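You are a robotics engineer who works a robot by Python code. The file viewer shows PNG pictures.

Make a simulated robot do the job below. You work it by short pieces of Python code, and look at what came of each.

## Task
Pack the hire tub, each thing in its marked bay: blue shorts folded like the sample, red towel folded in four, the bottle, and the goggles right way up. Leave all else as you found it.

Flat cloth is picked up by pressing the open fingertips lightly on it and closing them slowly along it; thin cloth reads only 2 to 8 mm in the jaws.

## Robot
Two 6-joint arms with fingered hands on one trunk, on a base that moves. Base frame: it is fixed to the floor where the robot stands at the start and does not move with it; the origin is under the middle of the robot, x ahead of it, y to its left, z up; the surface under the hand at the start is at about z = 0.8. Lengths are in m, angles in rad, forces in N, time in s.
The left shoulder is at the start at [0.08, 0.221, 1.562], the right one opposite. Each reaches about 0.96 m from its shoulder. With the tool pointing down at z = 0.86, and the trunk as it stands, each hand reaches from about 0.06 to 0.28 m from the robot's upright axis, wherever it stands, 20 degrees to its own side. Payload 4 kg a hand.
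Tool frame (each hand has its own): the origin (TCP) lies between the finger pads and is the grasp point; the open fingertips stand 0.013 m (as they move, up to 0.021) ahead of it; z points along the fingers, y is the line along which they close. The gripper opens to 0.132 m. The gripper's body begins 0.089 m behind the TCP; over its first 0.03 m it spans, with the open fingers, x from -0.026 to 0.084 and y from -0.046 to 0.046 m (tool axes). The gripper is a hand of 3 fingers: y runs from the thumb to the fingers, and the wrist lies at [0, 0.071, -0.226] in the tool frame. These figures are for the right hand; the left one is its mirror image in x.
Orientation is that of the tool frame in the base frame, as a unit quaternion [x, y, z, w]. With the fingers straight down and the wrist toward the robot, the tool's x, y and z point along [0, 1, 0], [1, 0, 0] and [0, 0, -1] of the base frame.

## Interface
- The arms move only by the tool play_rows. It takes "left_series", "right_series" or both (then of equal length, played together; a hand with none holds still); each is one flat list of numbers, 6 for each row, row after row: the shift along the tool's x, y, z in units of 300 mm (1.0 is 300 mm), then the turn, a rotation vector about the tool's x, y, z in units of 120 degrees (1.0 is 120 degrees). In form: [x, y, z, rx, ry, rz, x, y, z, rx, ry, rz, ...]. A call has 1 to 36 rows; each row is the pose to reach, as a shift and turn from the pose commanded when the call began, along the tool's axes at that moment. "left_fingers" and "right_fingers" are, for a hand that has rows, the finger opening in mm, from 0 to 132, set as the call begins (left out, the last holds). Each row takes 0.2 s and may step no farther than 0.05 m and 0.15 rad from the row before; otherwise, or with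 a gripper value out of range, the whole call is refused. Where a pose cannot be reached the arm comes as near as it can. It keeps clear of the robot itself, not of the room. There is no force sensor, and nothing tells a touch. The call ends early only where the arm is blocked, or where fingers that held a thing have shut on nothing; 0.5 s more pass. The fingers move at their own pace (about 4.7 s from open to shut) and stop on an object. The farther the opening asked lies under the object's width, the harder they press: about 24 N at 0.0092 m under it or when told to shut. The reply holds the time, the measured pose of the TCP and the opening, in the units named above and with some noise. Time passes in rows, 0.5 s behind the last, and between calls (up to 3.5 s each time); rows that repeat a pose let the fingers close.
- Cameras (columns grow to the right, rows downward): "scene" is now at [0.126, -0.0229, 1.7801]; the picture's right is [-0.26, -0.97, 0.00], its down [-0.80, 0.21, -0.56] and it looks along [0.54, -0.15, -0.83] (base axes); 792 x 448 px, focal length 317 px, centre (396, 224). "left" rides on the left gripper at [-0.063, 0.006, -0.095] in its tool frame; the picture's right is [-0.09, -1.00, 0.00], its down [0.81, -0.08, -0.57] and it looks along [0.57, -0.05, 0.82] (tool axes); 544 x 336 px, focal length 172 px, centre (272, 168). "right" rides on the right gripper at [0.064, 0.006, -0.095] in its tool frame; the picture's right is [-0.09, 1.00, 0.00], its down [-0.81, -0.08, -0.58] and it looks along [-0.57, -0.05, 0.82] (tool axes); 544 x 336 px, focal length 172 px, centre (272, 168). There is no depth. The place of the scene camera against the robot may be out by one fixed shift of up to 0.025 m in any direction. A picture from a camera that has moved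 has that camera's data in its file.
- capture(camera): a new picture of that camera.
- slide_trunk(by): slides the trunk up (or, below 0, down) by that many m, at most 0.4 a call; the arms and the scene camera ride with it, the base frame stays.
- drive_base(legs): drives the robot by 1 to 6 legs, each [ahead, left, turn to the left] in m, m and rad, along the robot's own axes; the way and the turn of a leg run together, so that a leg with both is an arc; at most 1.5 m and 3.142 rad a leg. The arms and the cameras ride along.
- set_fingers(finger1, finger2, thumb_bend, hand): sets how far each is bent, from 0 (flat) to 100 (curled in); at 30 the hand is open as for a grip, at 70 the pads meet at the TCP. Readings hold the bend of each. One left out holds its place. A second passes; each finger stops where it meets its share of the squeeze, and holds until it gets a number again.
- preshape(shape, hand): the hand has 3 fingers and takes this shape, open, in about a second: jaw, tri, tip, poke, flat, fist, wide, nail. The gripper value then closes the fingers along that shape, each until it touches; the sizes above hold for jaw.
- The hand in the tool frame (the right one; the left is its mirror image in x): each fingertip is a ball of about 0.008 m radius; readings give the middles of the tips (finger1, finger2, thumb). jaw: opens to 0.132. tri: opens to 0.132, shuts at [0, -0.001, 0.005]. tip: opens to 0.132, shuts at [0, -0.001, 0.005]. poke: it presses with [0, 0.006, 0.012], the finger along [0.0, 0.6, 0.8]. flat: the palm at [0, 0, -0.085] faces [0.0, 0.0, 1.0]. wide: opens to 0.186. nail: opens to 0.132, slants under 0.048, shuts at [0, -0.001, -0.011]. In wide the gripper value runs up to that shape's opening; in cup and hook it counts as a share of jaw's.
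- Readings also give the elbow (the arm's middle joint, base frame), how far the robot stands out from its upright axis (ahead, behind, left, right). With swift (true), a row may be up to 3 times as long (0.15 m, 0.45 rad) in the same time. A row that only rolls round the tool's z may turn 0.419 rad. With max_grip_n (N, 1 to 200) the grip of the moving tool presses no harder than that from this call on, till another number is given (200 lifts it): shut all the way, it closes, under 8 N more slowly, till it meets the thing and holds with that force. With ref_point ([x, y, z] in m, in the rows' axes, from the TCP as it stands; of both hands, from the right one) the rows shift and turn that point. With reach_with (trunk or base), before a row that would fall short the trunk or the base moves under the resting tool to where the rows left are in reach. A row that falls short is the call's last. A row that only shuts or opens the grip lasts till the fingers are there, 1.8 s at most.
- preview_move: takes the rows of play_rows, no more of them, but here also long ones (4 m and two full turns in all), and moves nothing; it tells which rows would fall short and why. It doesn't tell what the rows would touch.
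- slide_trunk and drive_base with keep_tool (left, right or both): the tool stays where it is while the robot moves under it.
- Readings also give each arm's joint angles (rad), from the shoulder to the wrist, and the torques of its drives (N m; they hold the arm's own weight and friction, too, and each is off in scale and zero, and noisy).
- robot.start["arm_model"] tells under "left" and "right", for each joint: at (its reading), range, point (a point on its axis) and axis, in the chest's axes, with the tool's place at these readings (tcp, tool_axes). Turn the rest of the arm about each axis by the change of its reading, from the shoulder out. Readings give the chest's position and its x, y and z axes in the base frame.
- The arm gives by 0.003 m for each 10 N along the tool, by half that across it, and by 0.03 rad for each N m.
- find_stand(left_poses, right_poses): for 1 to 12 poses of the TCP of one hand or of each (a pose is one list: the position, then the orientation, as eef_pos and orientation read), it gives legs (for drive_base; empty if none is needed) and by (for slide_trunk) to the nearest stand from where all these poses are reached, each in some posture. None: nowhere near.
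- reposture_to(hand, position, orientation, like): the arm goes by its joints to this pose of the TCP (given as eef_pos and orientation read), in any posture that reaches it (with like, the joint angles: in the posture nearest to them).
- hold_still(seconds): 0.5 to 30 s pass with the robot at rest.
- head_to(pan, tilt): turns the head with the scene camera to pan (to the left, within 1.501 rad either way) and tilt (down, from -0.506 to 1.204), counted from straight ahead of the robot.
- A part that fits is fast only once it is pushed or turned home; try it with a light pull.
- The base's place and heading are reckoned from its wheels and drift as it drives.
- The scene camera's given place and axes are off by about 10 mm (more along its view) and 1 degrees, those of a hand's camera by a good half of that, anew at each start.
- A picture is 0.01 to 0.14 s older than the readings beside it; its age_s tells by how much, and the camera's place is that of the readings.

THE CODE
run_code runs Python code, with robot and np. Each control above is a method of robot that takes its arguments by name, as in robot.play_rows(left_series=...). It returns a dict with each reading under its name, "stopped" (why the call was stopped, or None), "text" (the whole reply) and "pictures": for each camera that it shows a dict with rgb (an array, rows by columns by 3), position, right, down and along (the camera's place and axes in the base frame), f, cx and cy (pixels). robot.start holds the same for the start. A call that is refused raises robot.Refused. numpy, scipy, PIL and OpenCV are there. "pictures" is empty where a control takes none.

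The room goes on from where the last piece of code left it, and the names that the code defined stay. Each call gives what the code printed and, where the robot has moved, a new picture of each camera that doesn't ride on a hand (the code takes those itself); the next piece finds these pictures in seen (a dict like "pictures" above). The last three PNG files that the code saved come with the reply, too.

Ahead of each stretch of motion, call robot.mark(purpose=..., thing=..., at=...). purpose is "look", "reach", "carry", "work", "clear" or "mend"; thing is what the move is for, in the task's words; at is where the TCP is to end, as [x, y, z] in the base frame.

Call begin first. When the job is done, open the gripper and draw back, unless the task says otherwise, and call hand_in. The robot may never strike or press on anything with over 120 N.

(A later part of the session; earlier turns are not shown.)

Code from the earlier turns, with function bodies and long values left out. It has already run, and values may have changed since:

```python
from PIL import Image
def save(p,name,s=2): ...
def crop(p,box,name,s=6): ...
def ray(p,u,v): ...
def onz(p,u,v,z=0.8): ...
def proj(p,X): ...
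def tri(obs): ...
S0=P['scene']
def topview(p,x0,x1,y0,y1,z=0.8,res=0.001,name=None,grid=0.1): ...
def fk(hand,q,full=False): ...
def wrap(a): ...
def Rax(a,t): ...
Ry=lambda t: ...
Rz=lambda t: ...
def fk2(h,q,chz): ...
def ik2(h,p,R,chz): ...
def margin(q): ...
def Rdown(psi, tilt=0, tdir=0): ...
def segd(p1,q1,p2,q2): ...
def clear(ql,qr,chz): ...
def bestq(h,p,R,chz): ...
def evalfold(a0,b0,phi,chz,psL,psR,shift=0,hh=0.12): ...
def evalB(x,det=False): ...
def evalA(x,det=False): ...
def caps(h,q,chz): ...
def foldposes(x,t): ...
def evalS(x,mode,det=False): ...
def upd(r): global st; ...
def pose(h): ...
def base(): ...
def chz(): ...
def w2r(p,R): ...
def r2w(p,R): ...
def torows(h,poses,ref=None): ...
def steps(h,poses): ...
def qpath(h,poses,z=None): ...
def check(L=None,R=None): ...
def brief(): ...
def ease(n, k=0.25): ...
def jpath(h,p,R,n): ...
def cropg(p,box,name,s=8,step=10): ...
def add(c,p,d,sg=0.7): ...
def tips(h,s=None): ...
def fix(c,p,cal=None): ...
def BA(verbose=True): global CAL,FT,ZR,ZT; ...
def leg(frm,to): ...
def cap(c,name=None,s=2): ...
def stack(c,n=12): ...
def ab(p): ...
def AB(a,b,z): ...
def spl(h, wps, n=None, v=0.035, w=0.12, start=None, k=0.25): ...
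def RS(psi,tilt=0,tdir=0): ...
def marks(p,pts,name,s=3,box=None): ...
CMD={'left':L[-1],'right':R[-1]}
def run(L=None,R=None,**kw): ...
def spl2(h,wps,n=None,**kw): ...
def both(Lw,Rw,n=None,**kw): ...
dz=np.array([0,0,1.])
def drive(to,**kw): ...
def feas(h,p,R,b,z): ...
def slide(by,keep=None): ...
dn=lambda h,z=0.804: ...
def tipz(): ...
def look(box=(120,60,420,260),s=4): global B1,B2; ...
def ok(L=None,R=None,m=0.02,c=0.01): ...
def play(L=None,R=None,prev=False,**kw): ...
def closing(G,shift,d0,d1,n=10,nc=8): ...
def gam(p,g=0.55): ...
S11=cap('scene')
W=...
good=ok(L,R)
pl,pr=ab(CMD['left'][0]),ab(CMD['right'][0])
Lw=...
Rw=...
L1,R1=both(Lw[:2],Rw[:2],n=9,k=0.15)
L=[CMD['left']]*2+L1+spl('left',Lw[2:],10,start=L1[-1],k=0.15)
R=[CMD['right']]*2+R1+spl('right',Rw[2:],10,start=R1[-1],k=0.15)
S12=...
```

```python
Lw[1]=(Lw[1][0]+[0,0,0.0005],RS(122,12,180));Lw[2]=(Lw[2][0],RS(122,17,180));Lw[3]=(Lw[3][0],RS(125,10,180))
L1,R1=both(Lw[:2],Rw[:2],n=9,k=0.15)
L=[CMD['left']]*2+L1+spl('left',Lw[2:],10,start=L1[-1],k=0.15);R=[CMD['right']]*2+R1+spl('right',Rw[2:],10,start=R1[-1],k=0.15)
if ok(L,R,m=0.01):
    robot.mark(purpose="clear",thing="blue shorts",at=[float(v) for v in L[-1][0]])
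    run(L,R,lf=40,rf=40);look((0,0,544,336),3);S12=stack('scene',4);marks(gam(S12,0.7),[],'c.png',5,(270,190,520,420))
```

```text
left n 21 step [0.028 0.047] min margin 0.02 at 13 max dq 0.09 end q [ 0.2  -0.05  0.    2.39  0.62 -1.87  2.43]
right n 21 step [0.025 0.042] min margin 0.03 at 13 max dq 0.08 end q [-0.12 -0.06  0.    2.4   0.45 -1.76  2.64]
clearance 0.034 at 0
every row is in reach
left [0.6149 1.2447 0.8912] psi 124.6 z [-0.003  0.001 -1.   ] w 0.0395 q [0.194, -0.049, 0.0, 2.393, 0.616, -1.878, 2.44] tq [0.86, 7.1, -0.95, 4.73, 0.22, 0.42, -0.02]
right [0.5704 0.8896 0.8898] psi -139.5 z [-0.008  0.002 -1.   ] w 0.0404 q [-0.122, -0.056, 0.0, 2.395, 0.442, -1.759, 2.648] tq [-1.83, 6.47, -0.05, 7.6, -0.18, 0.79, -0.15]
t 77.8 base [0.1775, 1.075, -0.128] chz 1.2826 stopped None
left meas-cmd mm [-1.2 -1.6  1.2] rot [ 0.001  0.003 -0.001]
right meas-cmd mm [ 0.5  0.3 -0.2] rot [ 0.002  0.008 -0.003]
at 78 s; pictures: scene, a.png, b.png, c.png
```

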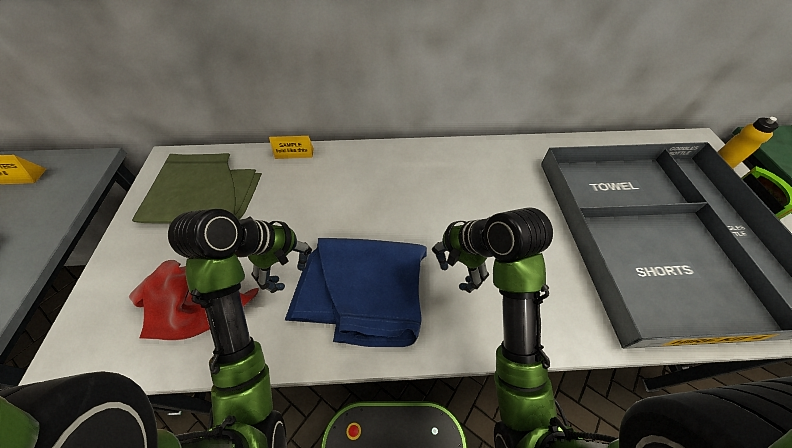

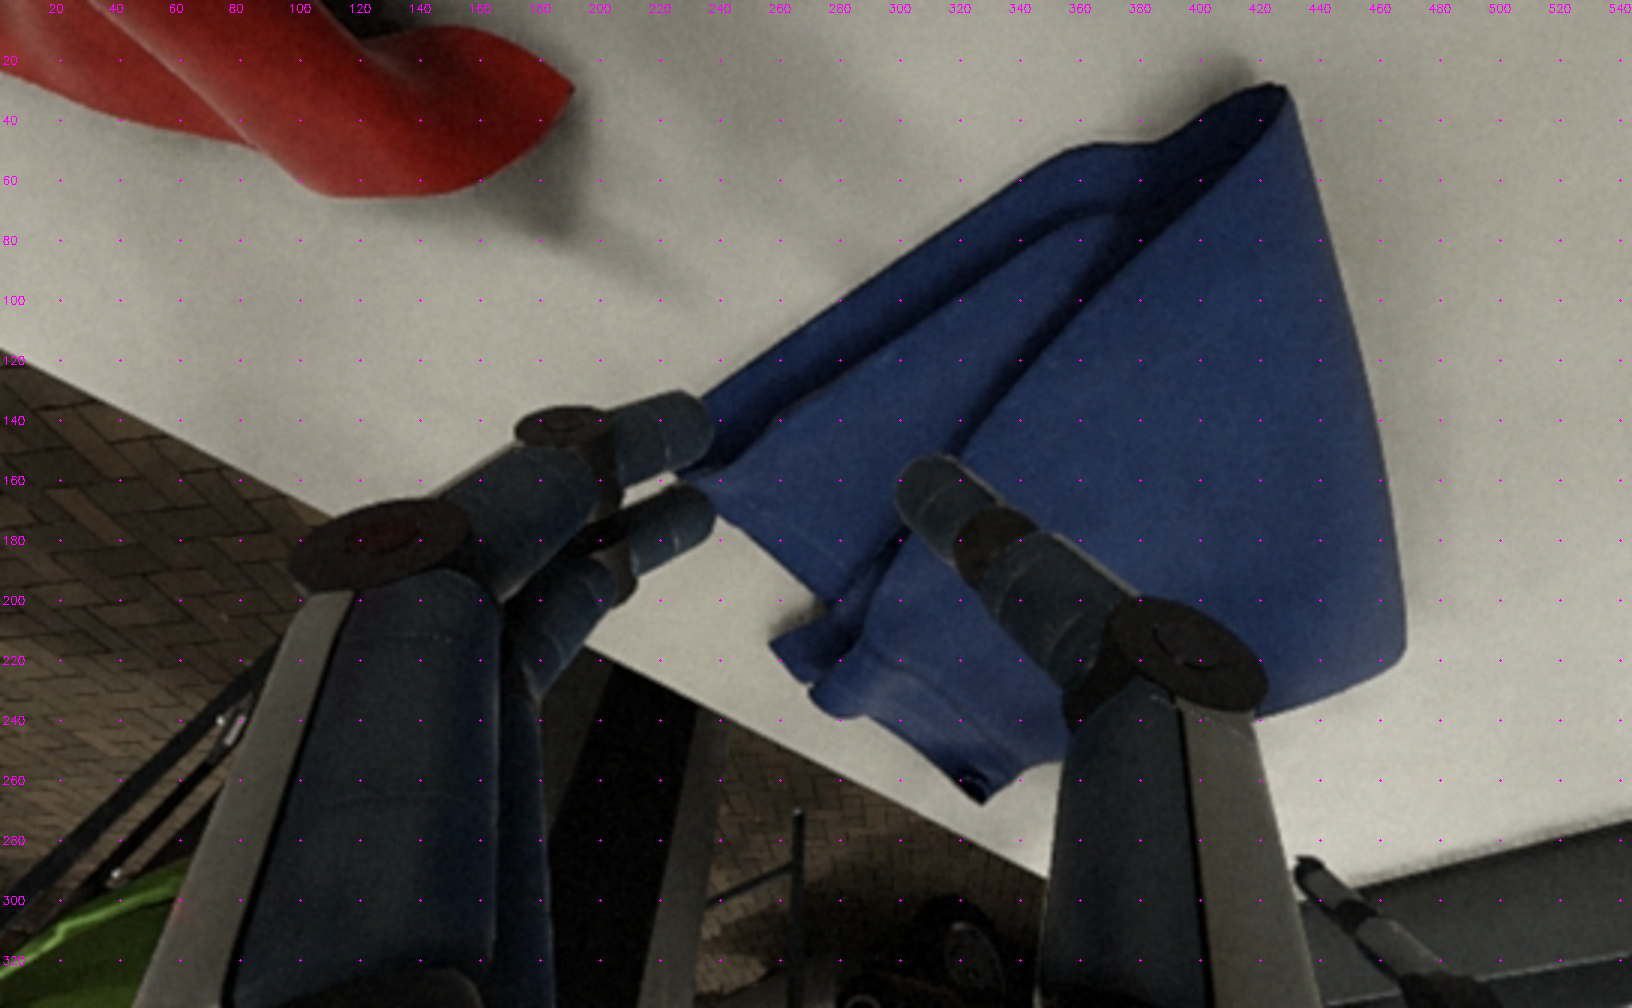

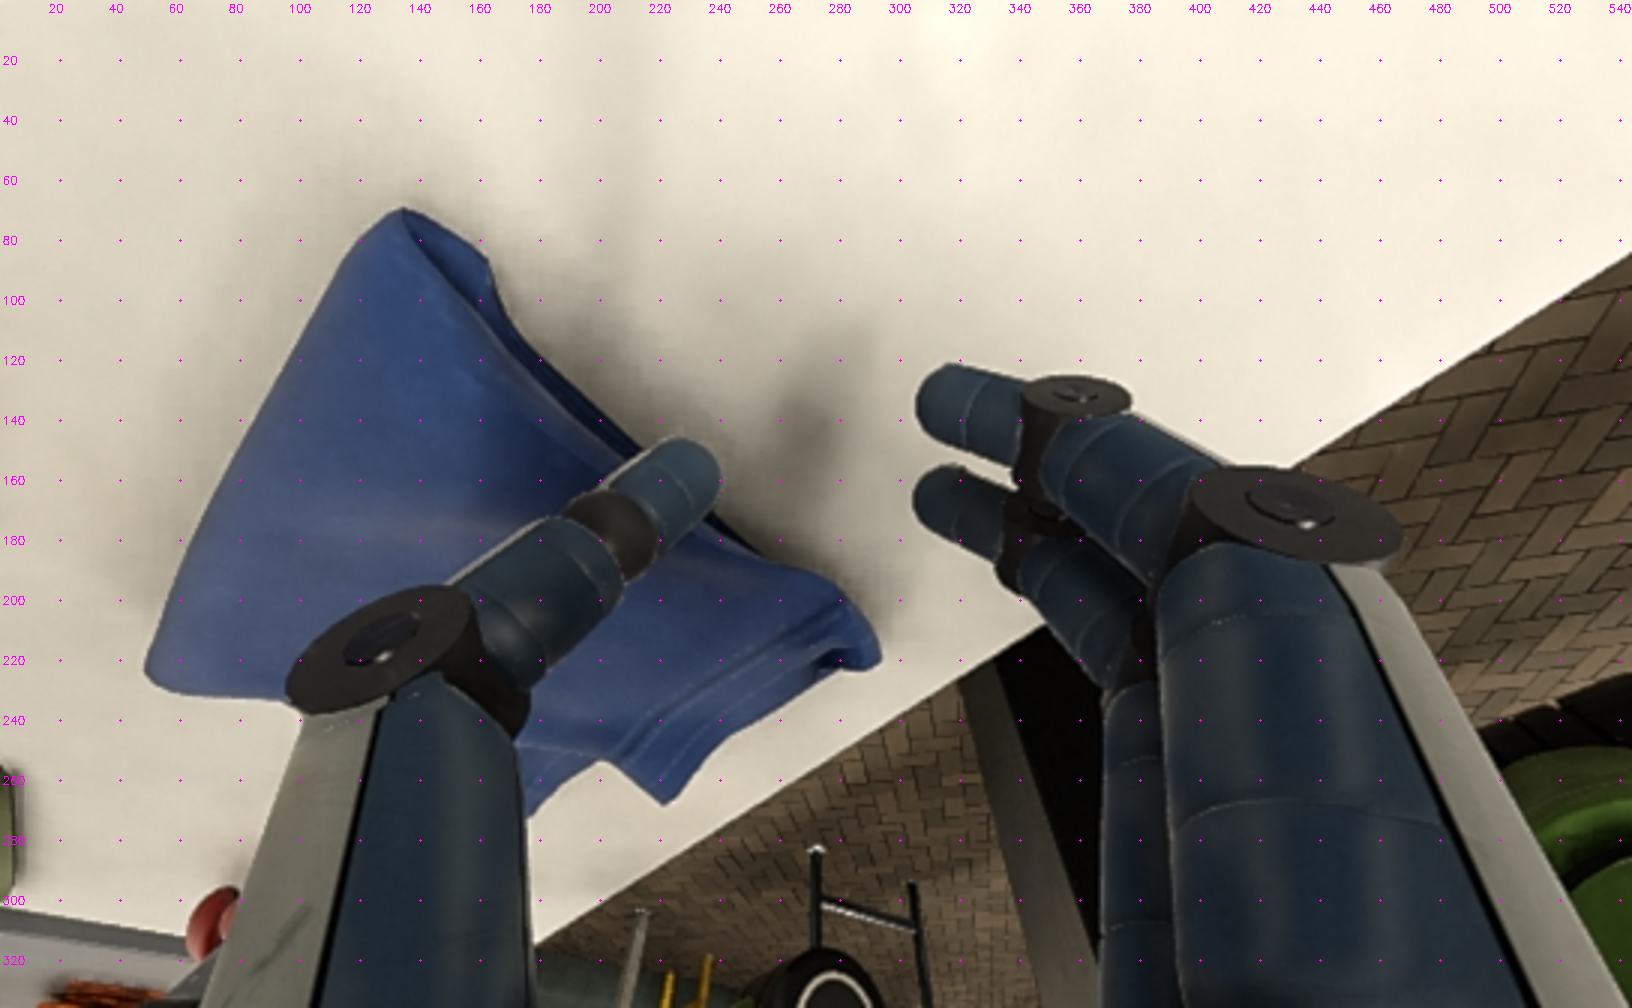

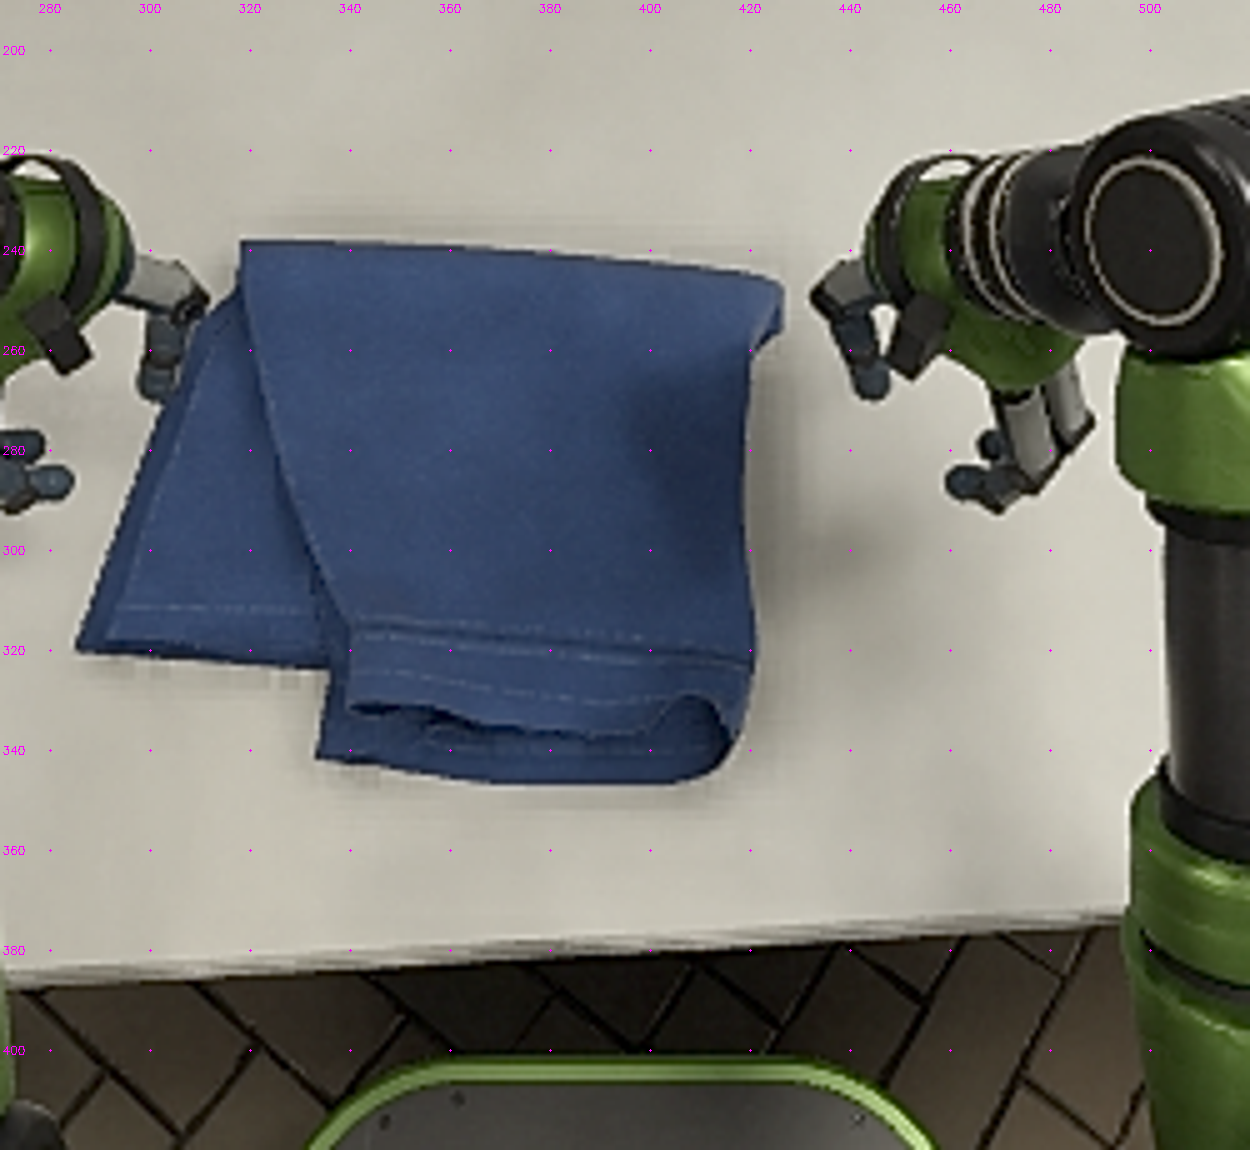

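```python
for u,v in [(318,238),(345,238.3),(380,241),(410,243.5),(424,245.5)]: print(ab(onz(S12,u,v,0.822)))
print('waist',ab(onz(S12,333,342,0.808)),ab(onz(S12,400,347,0.806)),ab(onz(S12,340,332,0.82)),'hem',ab(onz(S12,285,320.5,0.808)))
L,R=both([(AB(0.17,0.25,0.885),RS(146,5,150)),(AB(0.205,0.235,0.865),RS(152,8,152))],[(AB(0.16,0.02,0.885),RS(-139,5,-140)),(AB(0.195,0.048,0.865),RS(-142,8,-142))])
if ok(L,R):
    robot.mark(purpose="reach",thing="blue shorts",at=[float(v) for v in L[-1][0]])
    run(L,R,lf=50,rf=50);B1=cap('left');B2=cap('right')
    marks(gam(B1,.7),dn('left',0.81),'a.png');marks(gam(B2,.7),dn('right',0.81),'b.png')
```

```text
[0.2281 0.2809 0.822 ]
[0.2276 0.2112 0.822 ]
[0.22   0.1207 0.822 ]
[0.213  0.0439 0.822 ]
[0.2072 0.0084 0.822 ]
waist [-0.0278  0.2142  0.808 ] [-0.0369  0.0698  0.806 ] [-0.01    0.1993  0.82  ] hem [0.0182 0.327  0.808 ]
left n 6 step [0.029 0.075] min margin 0.15 at 5 max dq 0.10 end q [-0.12  0.22  0.    1.99  0.19 -1.68  2.85]
right n 6 step [0.029 0.044] min margin 0.09 at 5 max dq 0.11 end q [-0.38  0.27  0.    1.92  0.15 -1.65  2.91]
clearance 0.066 at 5
every row is in reach
left [0.719  1.1554 0.8656] psi 144.8 z [-0.112  0.09  -0.99 ] w 0.0491 q [-0.134, 0.222, 0.0, 1.993, 0.178, -1.682, 2.854] tq [0.86, 12.39, -0.76, 5.04, 0.09, 0.45, -0.04]
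right [0.6869 0.9733 0.8644] psi -149.5 z [-0.12  -0.074 -0.99 ] w 0.0498 q [-0.38, 0.272, 0.0, 1.918, 0.145, -1.646, 2.913] tq [-1.46, 13.06, -0.03, 8.78, -0.16, 0.67, -0.04]
t 79.6 base [0.1775, 1.075, -0.128] chz 1.2827 stopped None
left meas-cmd mm [-1.5 -1.8  0.6] rot [ 0.01  -0.002  0.002]
right meas-cmd mm [ 0.3  0.3 -0.6] rot [-0.003  0.    -0.002]
at 80 s; pictures: scene, a.png, b.png
```

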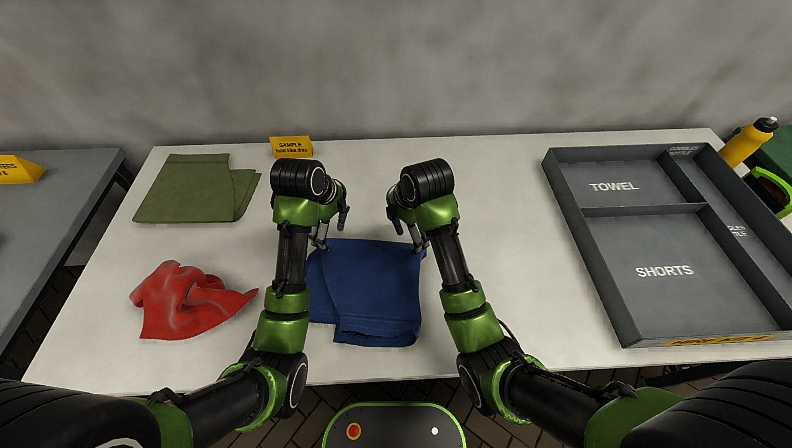

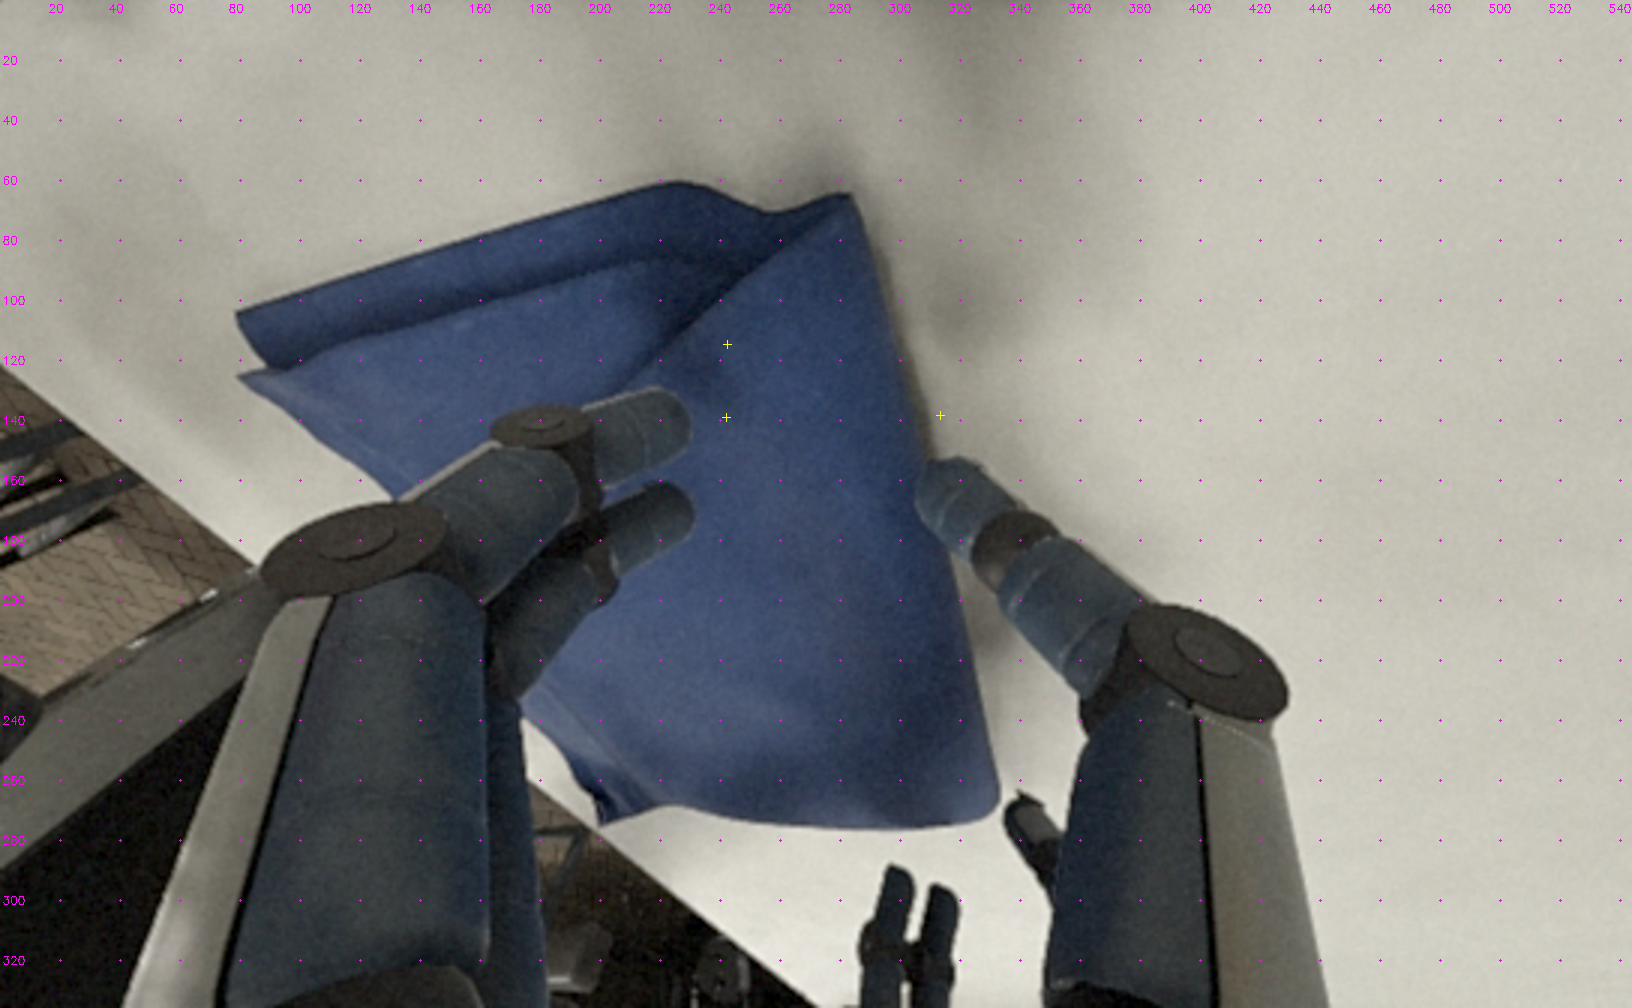

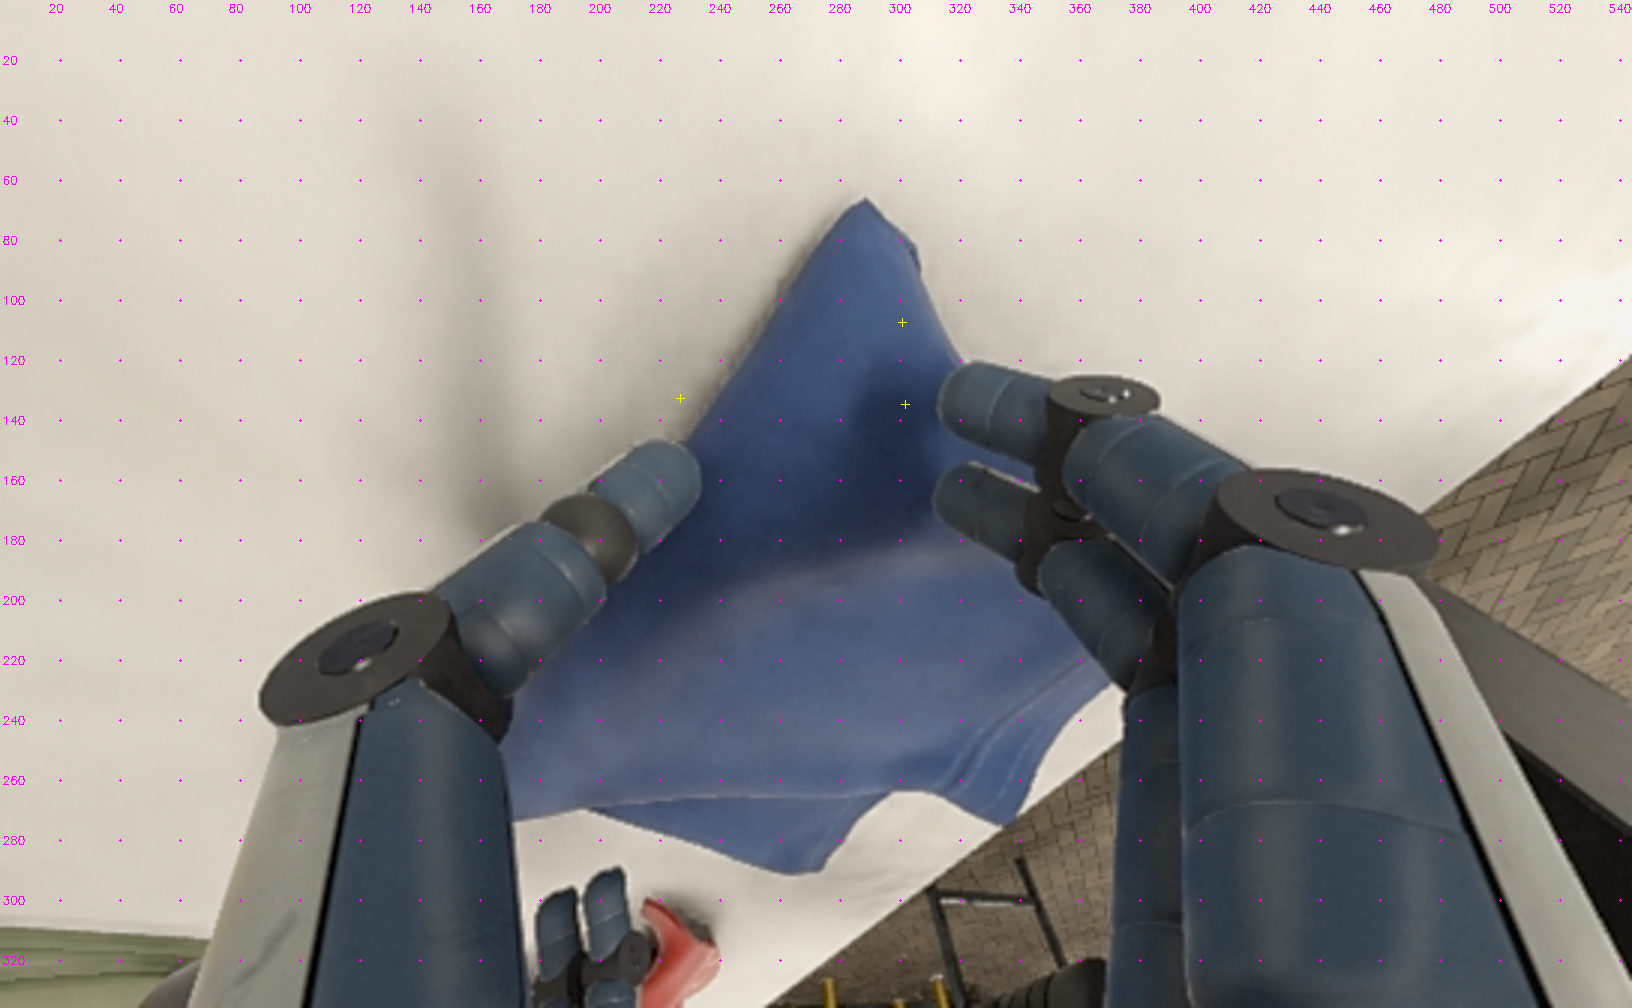

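```python
GL=(AB(0.210,0.235,0.818),RS(150,8,150));GR=(AB(0.198,0.048,0.818),RS(-139,8,-139))
def scoop(G,psi,shift,l0,l1,d,n=10,nc=7):
    y=G[1][:,1].copy();y[2]=0;y/=np.linalg.norm(y);out=[]
    for i in range(n):
        s=min(1,(i+1.5)/nc);out.append((G[0]+y*shift*s-dz*d,RS(psi,l0+(l1-l0)*s**1.5,psi)))
    return out
L,R=both([(GL[0]+0.025*dz,GL[1]),GL],[(GR[0]+0.025*dz,GR[1]),GR],n=7)
L2=scoop(GL,150,0.017,8,18,0.002);R2=scoop(GR,-139,0.017,8,18,0.002)
if ok(L+L2,R+R2):
    run(L,R);tipz();look();Image.open('a.png').save('c.png')
    run(L2,R2,lf=0,rf=0);tipz();B1=cap('left');B2=cap('right');marks(gam(B1,.7),[],'a.png');marks(gam(B2,.7),[],'b.png')
```

```text
left n 17 step [0.008 0.035] min margin 0.16 at 0 max dq 0.03 end q [-0.14  0.24  0.    1.82  0.14 -1.7   2.8 ]
right n 17 step [0.008 0.035] min margin 0.11 at 0 max dq 0.03 end q [-0.39  0.28  0.    1.75  0.12 -1.67  2.85]
clearance 0.057 at 13
every row is in reach
left [0.7239 1.1556 0.8196] psi 142.9 z [-0.116  0.094 -0.989] w 0.0491 q [-0.127, 0.182, 0.0, 1.899, 0.197, -1.56, 2.796] tq [0.19, 11.39, -1.02, 4.52, 0.14, 0.37, 0.08]
right [0.6901 0.973  0.8192] psi -146.3 z [-0.118 -0.082 -0.99 ] w 0.0498 q [-0.372, 0.23, 0.0, 1.829, 0.176, -1.531, 2.84] tq [-0.98, 10.25, -0.21, 7.0, -0.51, 0.57, -0.16]
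t 81.4 base [0.1775, 1.075, -0.128] chz 1.2828 stopped None
left meas-cmd mm [-1.6 -1.   1.6] rot [0.01  0.005 0.004]
right meas-cmd mm [0.5 0.3 1.2] rot [-0.004  0.003  0.002]
[[-0.012, 0.0327, 0.005], [0.0119, 0.0331, 0.0052], [0.0006, -0.0343, 0.0044]] [[0.0124, 0.0327, 0.0052], [-0.0126, 0.0336, 0.0049], [-0.0005, -0.0335, 0.0033]]
[0.8116 0.8113 0.8021] [0.8108 0.8112 0.8031]
left [0.7107 1.1656 0.8202] psi 143.0 z [-0.243  0.192 -0.951] w 0.0037 q [-0.147, 0.239, 0.0, 1.829, 0.133, -1.703, 2.808] tq [1.27, 10.15, -0.91, 2.7, -0.29, 0.06, -0.1]
right [0.6768 0.9643 0.8205] psi -146.4 z [-0.253 -0.171 -0.952] w 0.0125 q [-0.389, 0.293, 0.0, 1.754, 0.119, -1.676, 2.852] tq [-0.78, 8.26, -0.22, 4.29, -0.5, 0.46, -0.21]
t 83.9 base [0.1774, 1.075, -0.128] chz 1.2828 stopped None
left meas-cmd mm [-1.3 -1.3  4.2] rot [ 0.006 -0.003  0.004]
right meas-cmd mm [1.4 1.1 4.5] rot [-0.    -0.004 -0.   ]
[[-0.012, 0.0047, 0.0072], [0.0113, 0.0095, 0.007], [-0.0004, -0.0192, 0.0051]] [[0.0118, 0.0111, 0.0064], [-0.0118, 0.0079, 0.0068], [-0.0001, -0.0223, 0.0039]]
[0.8069 0.8084 0.8014] [0.8098 0.8084 0.802 ]
at 84 s; pictures: scene, c.png, a.png, b.png
```

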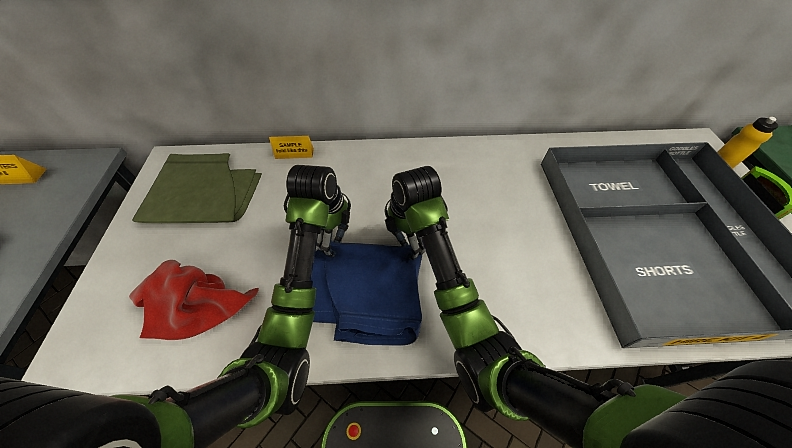

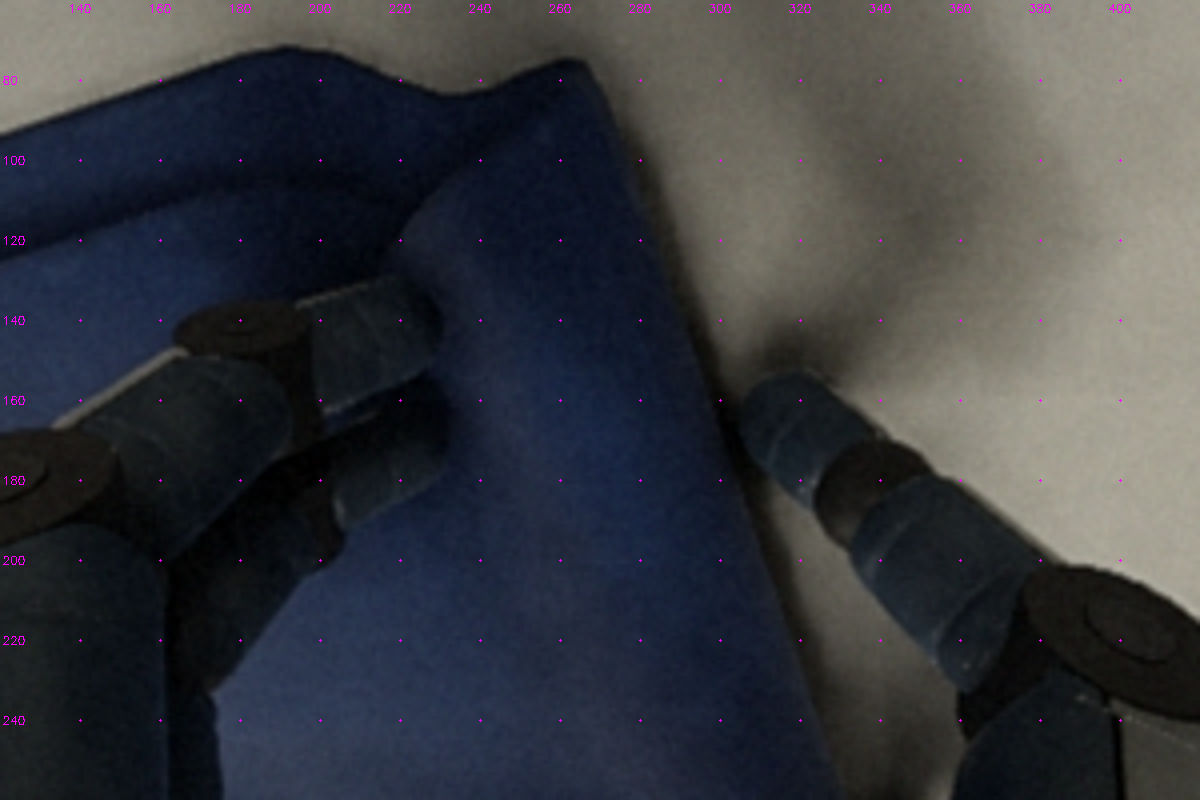

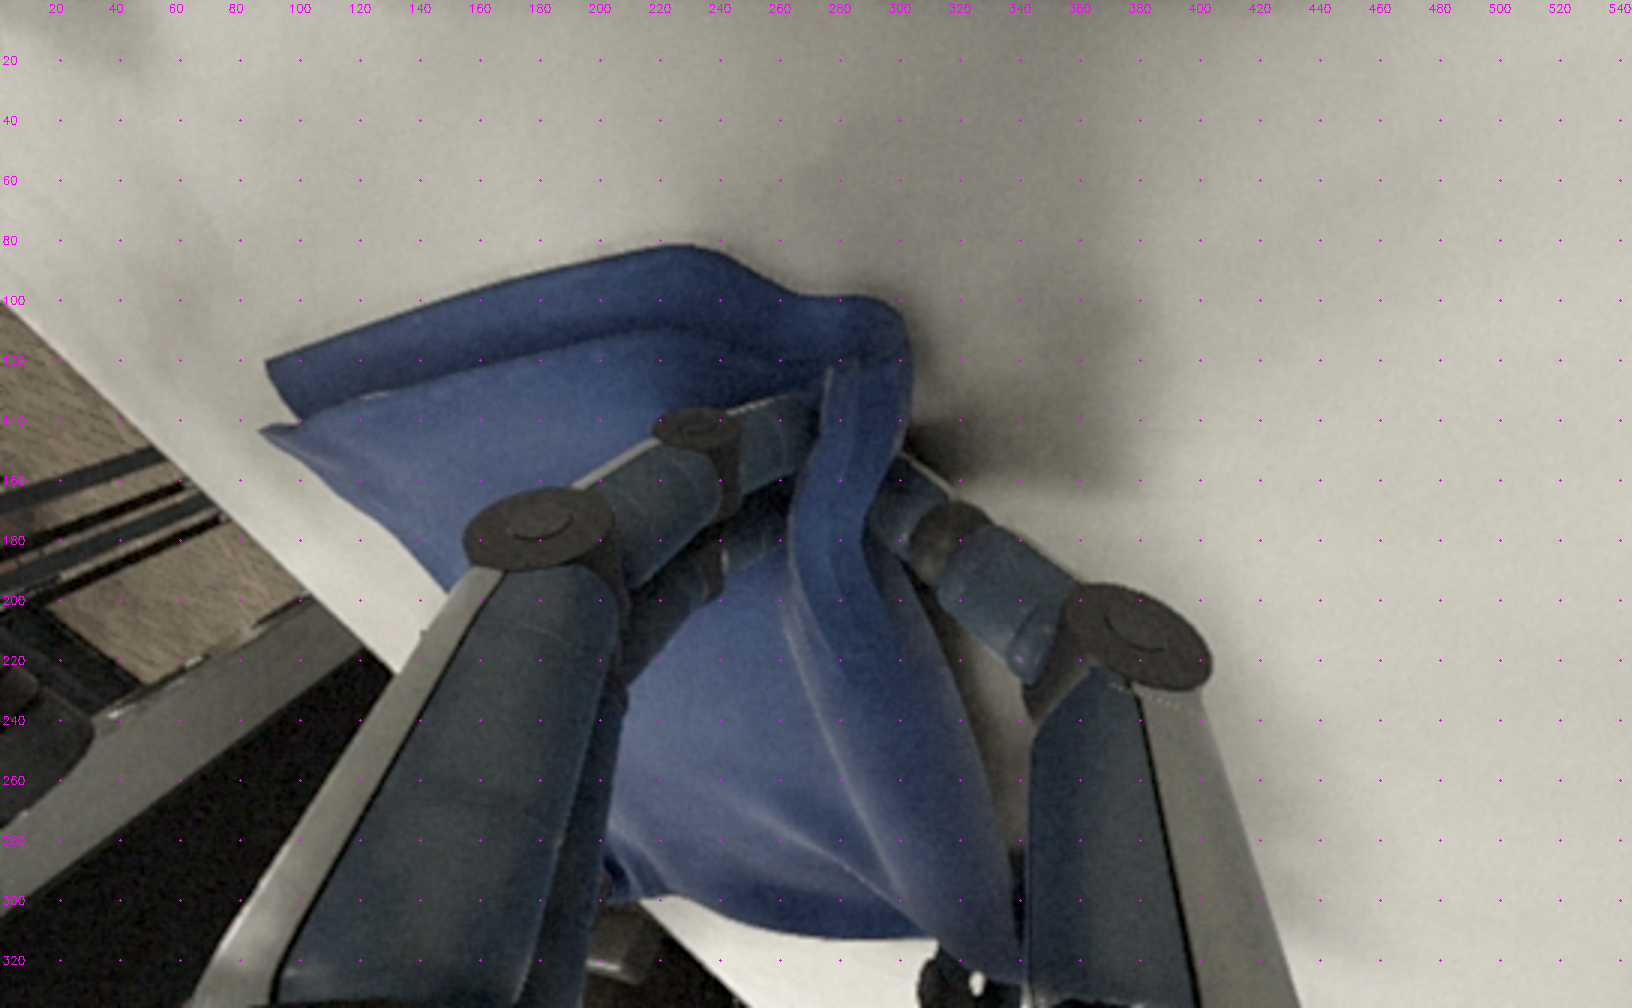

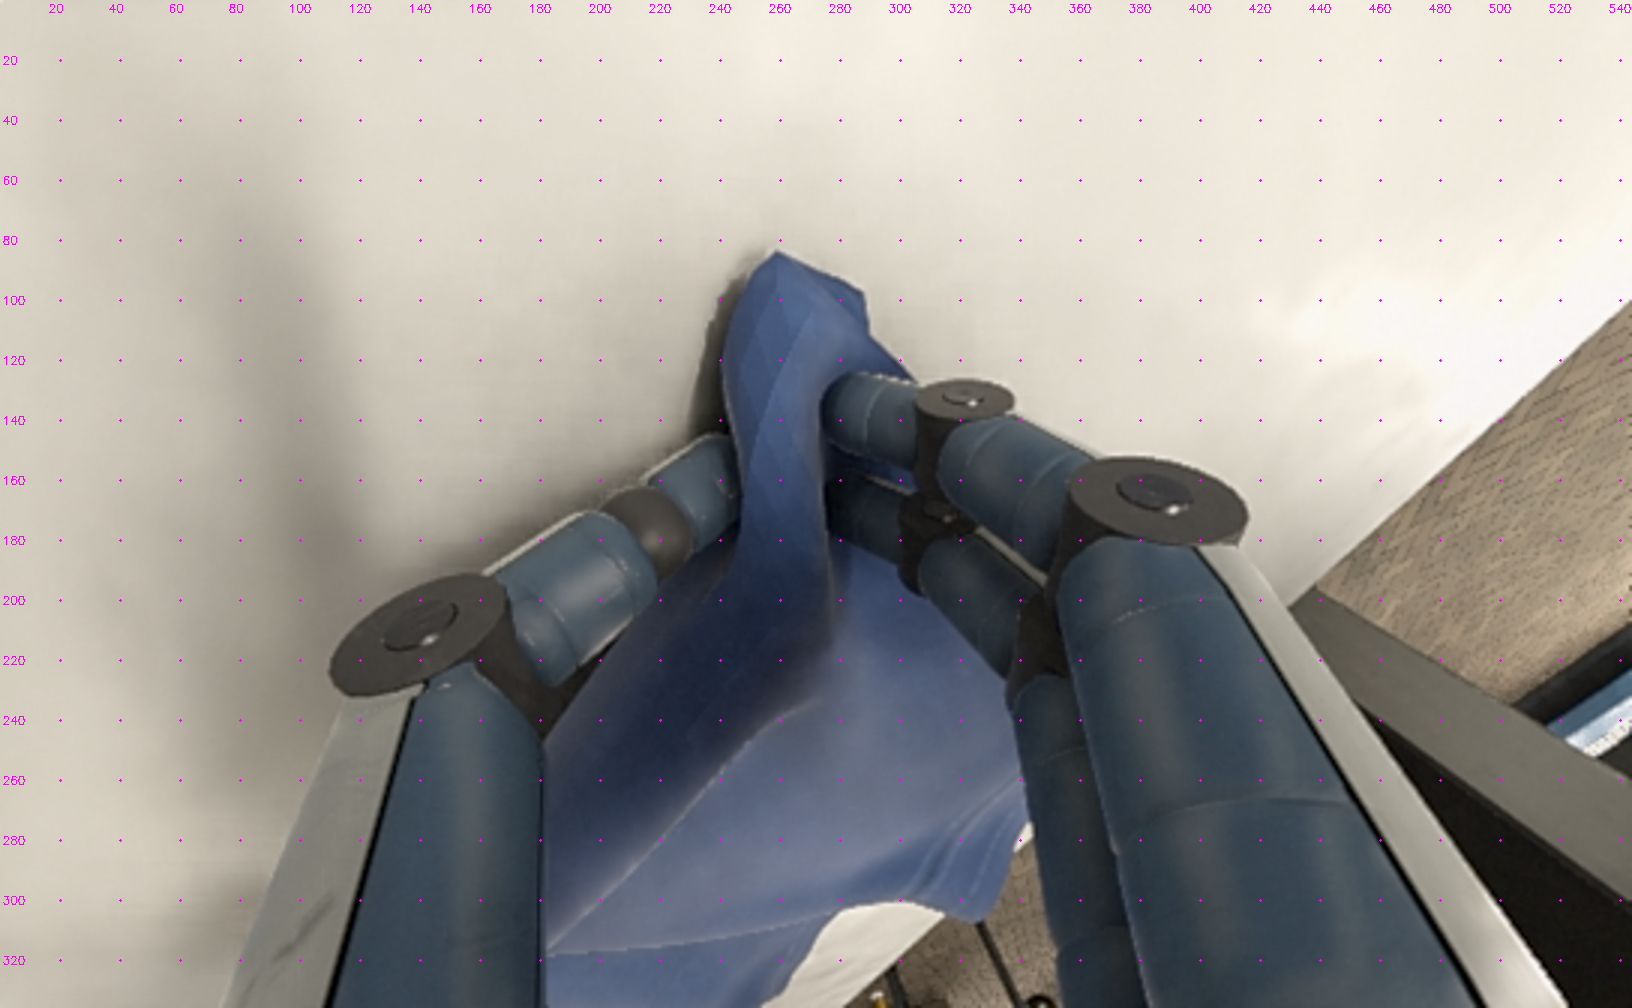

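```python
cropg(S12,(530,130,792,360),'c1.png',6)
cropg(S0,(150,178,360,385),'c2.png',7)
```

```text
at 84 s; pictures: c1.png, c2.png
```

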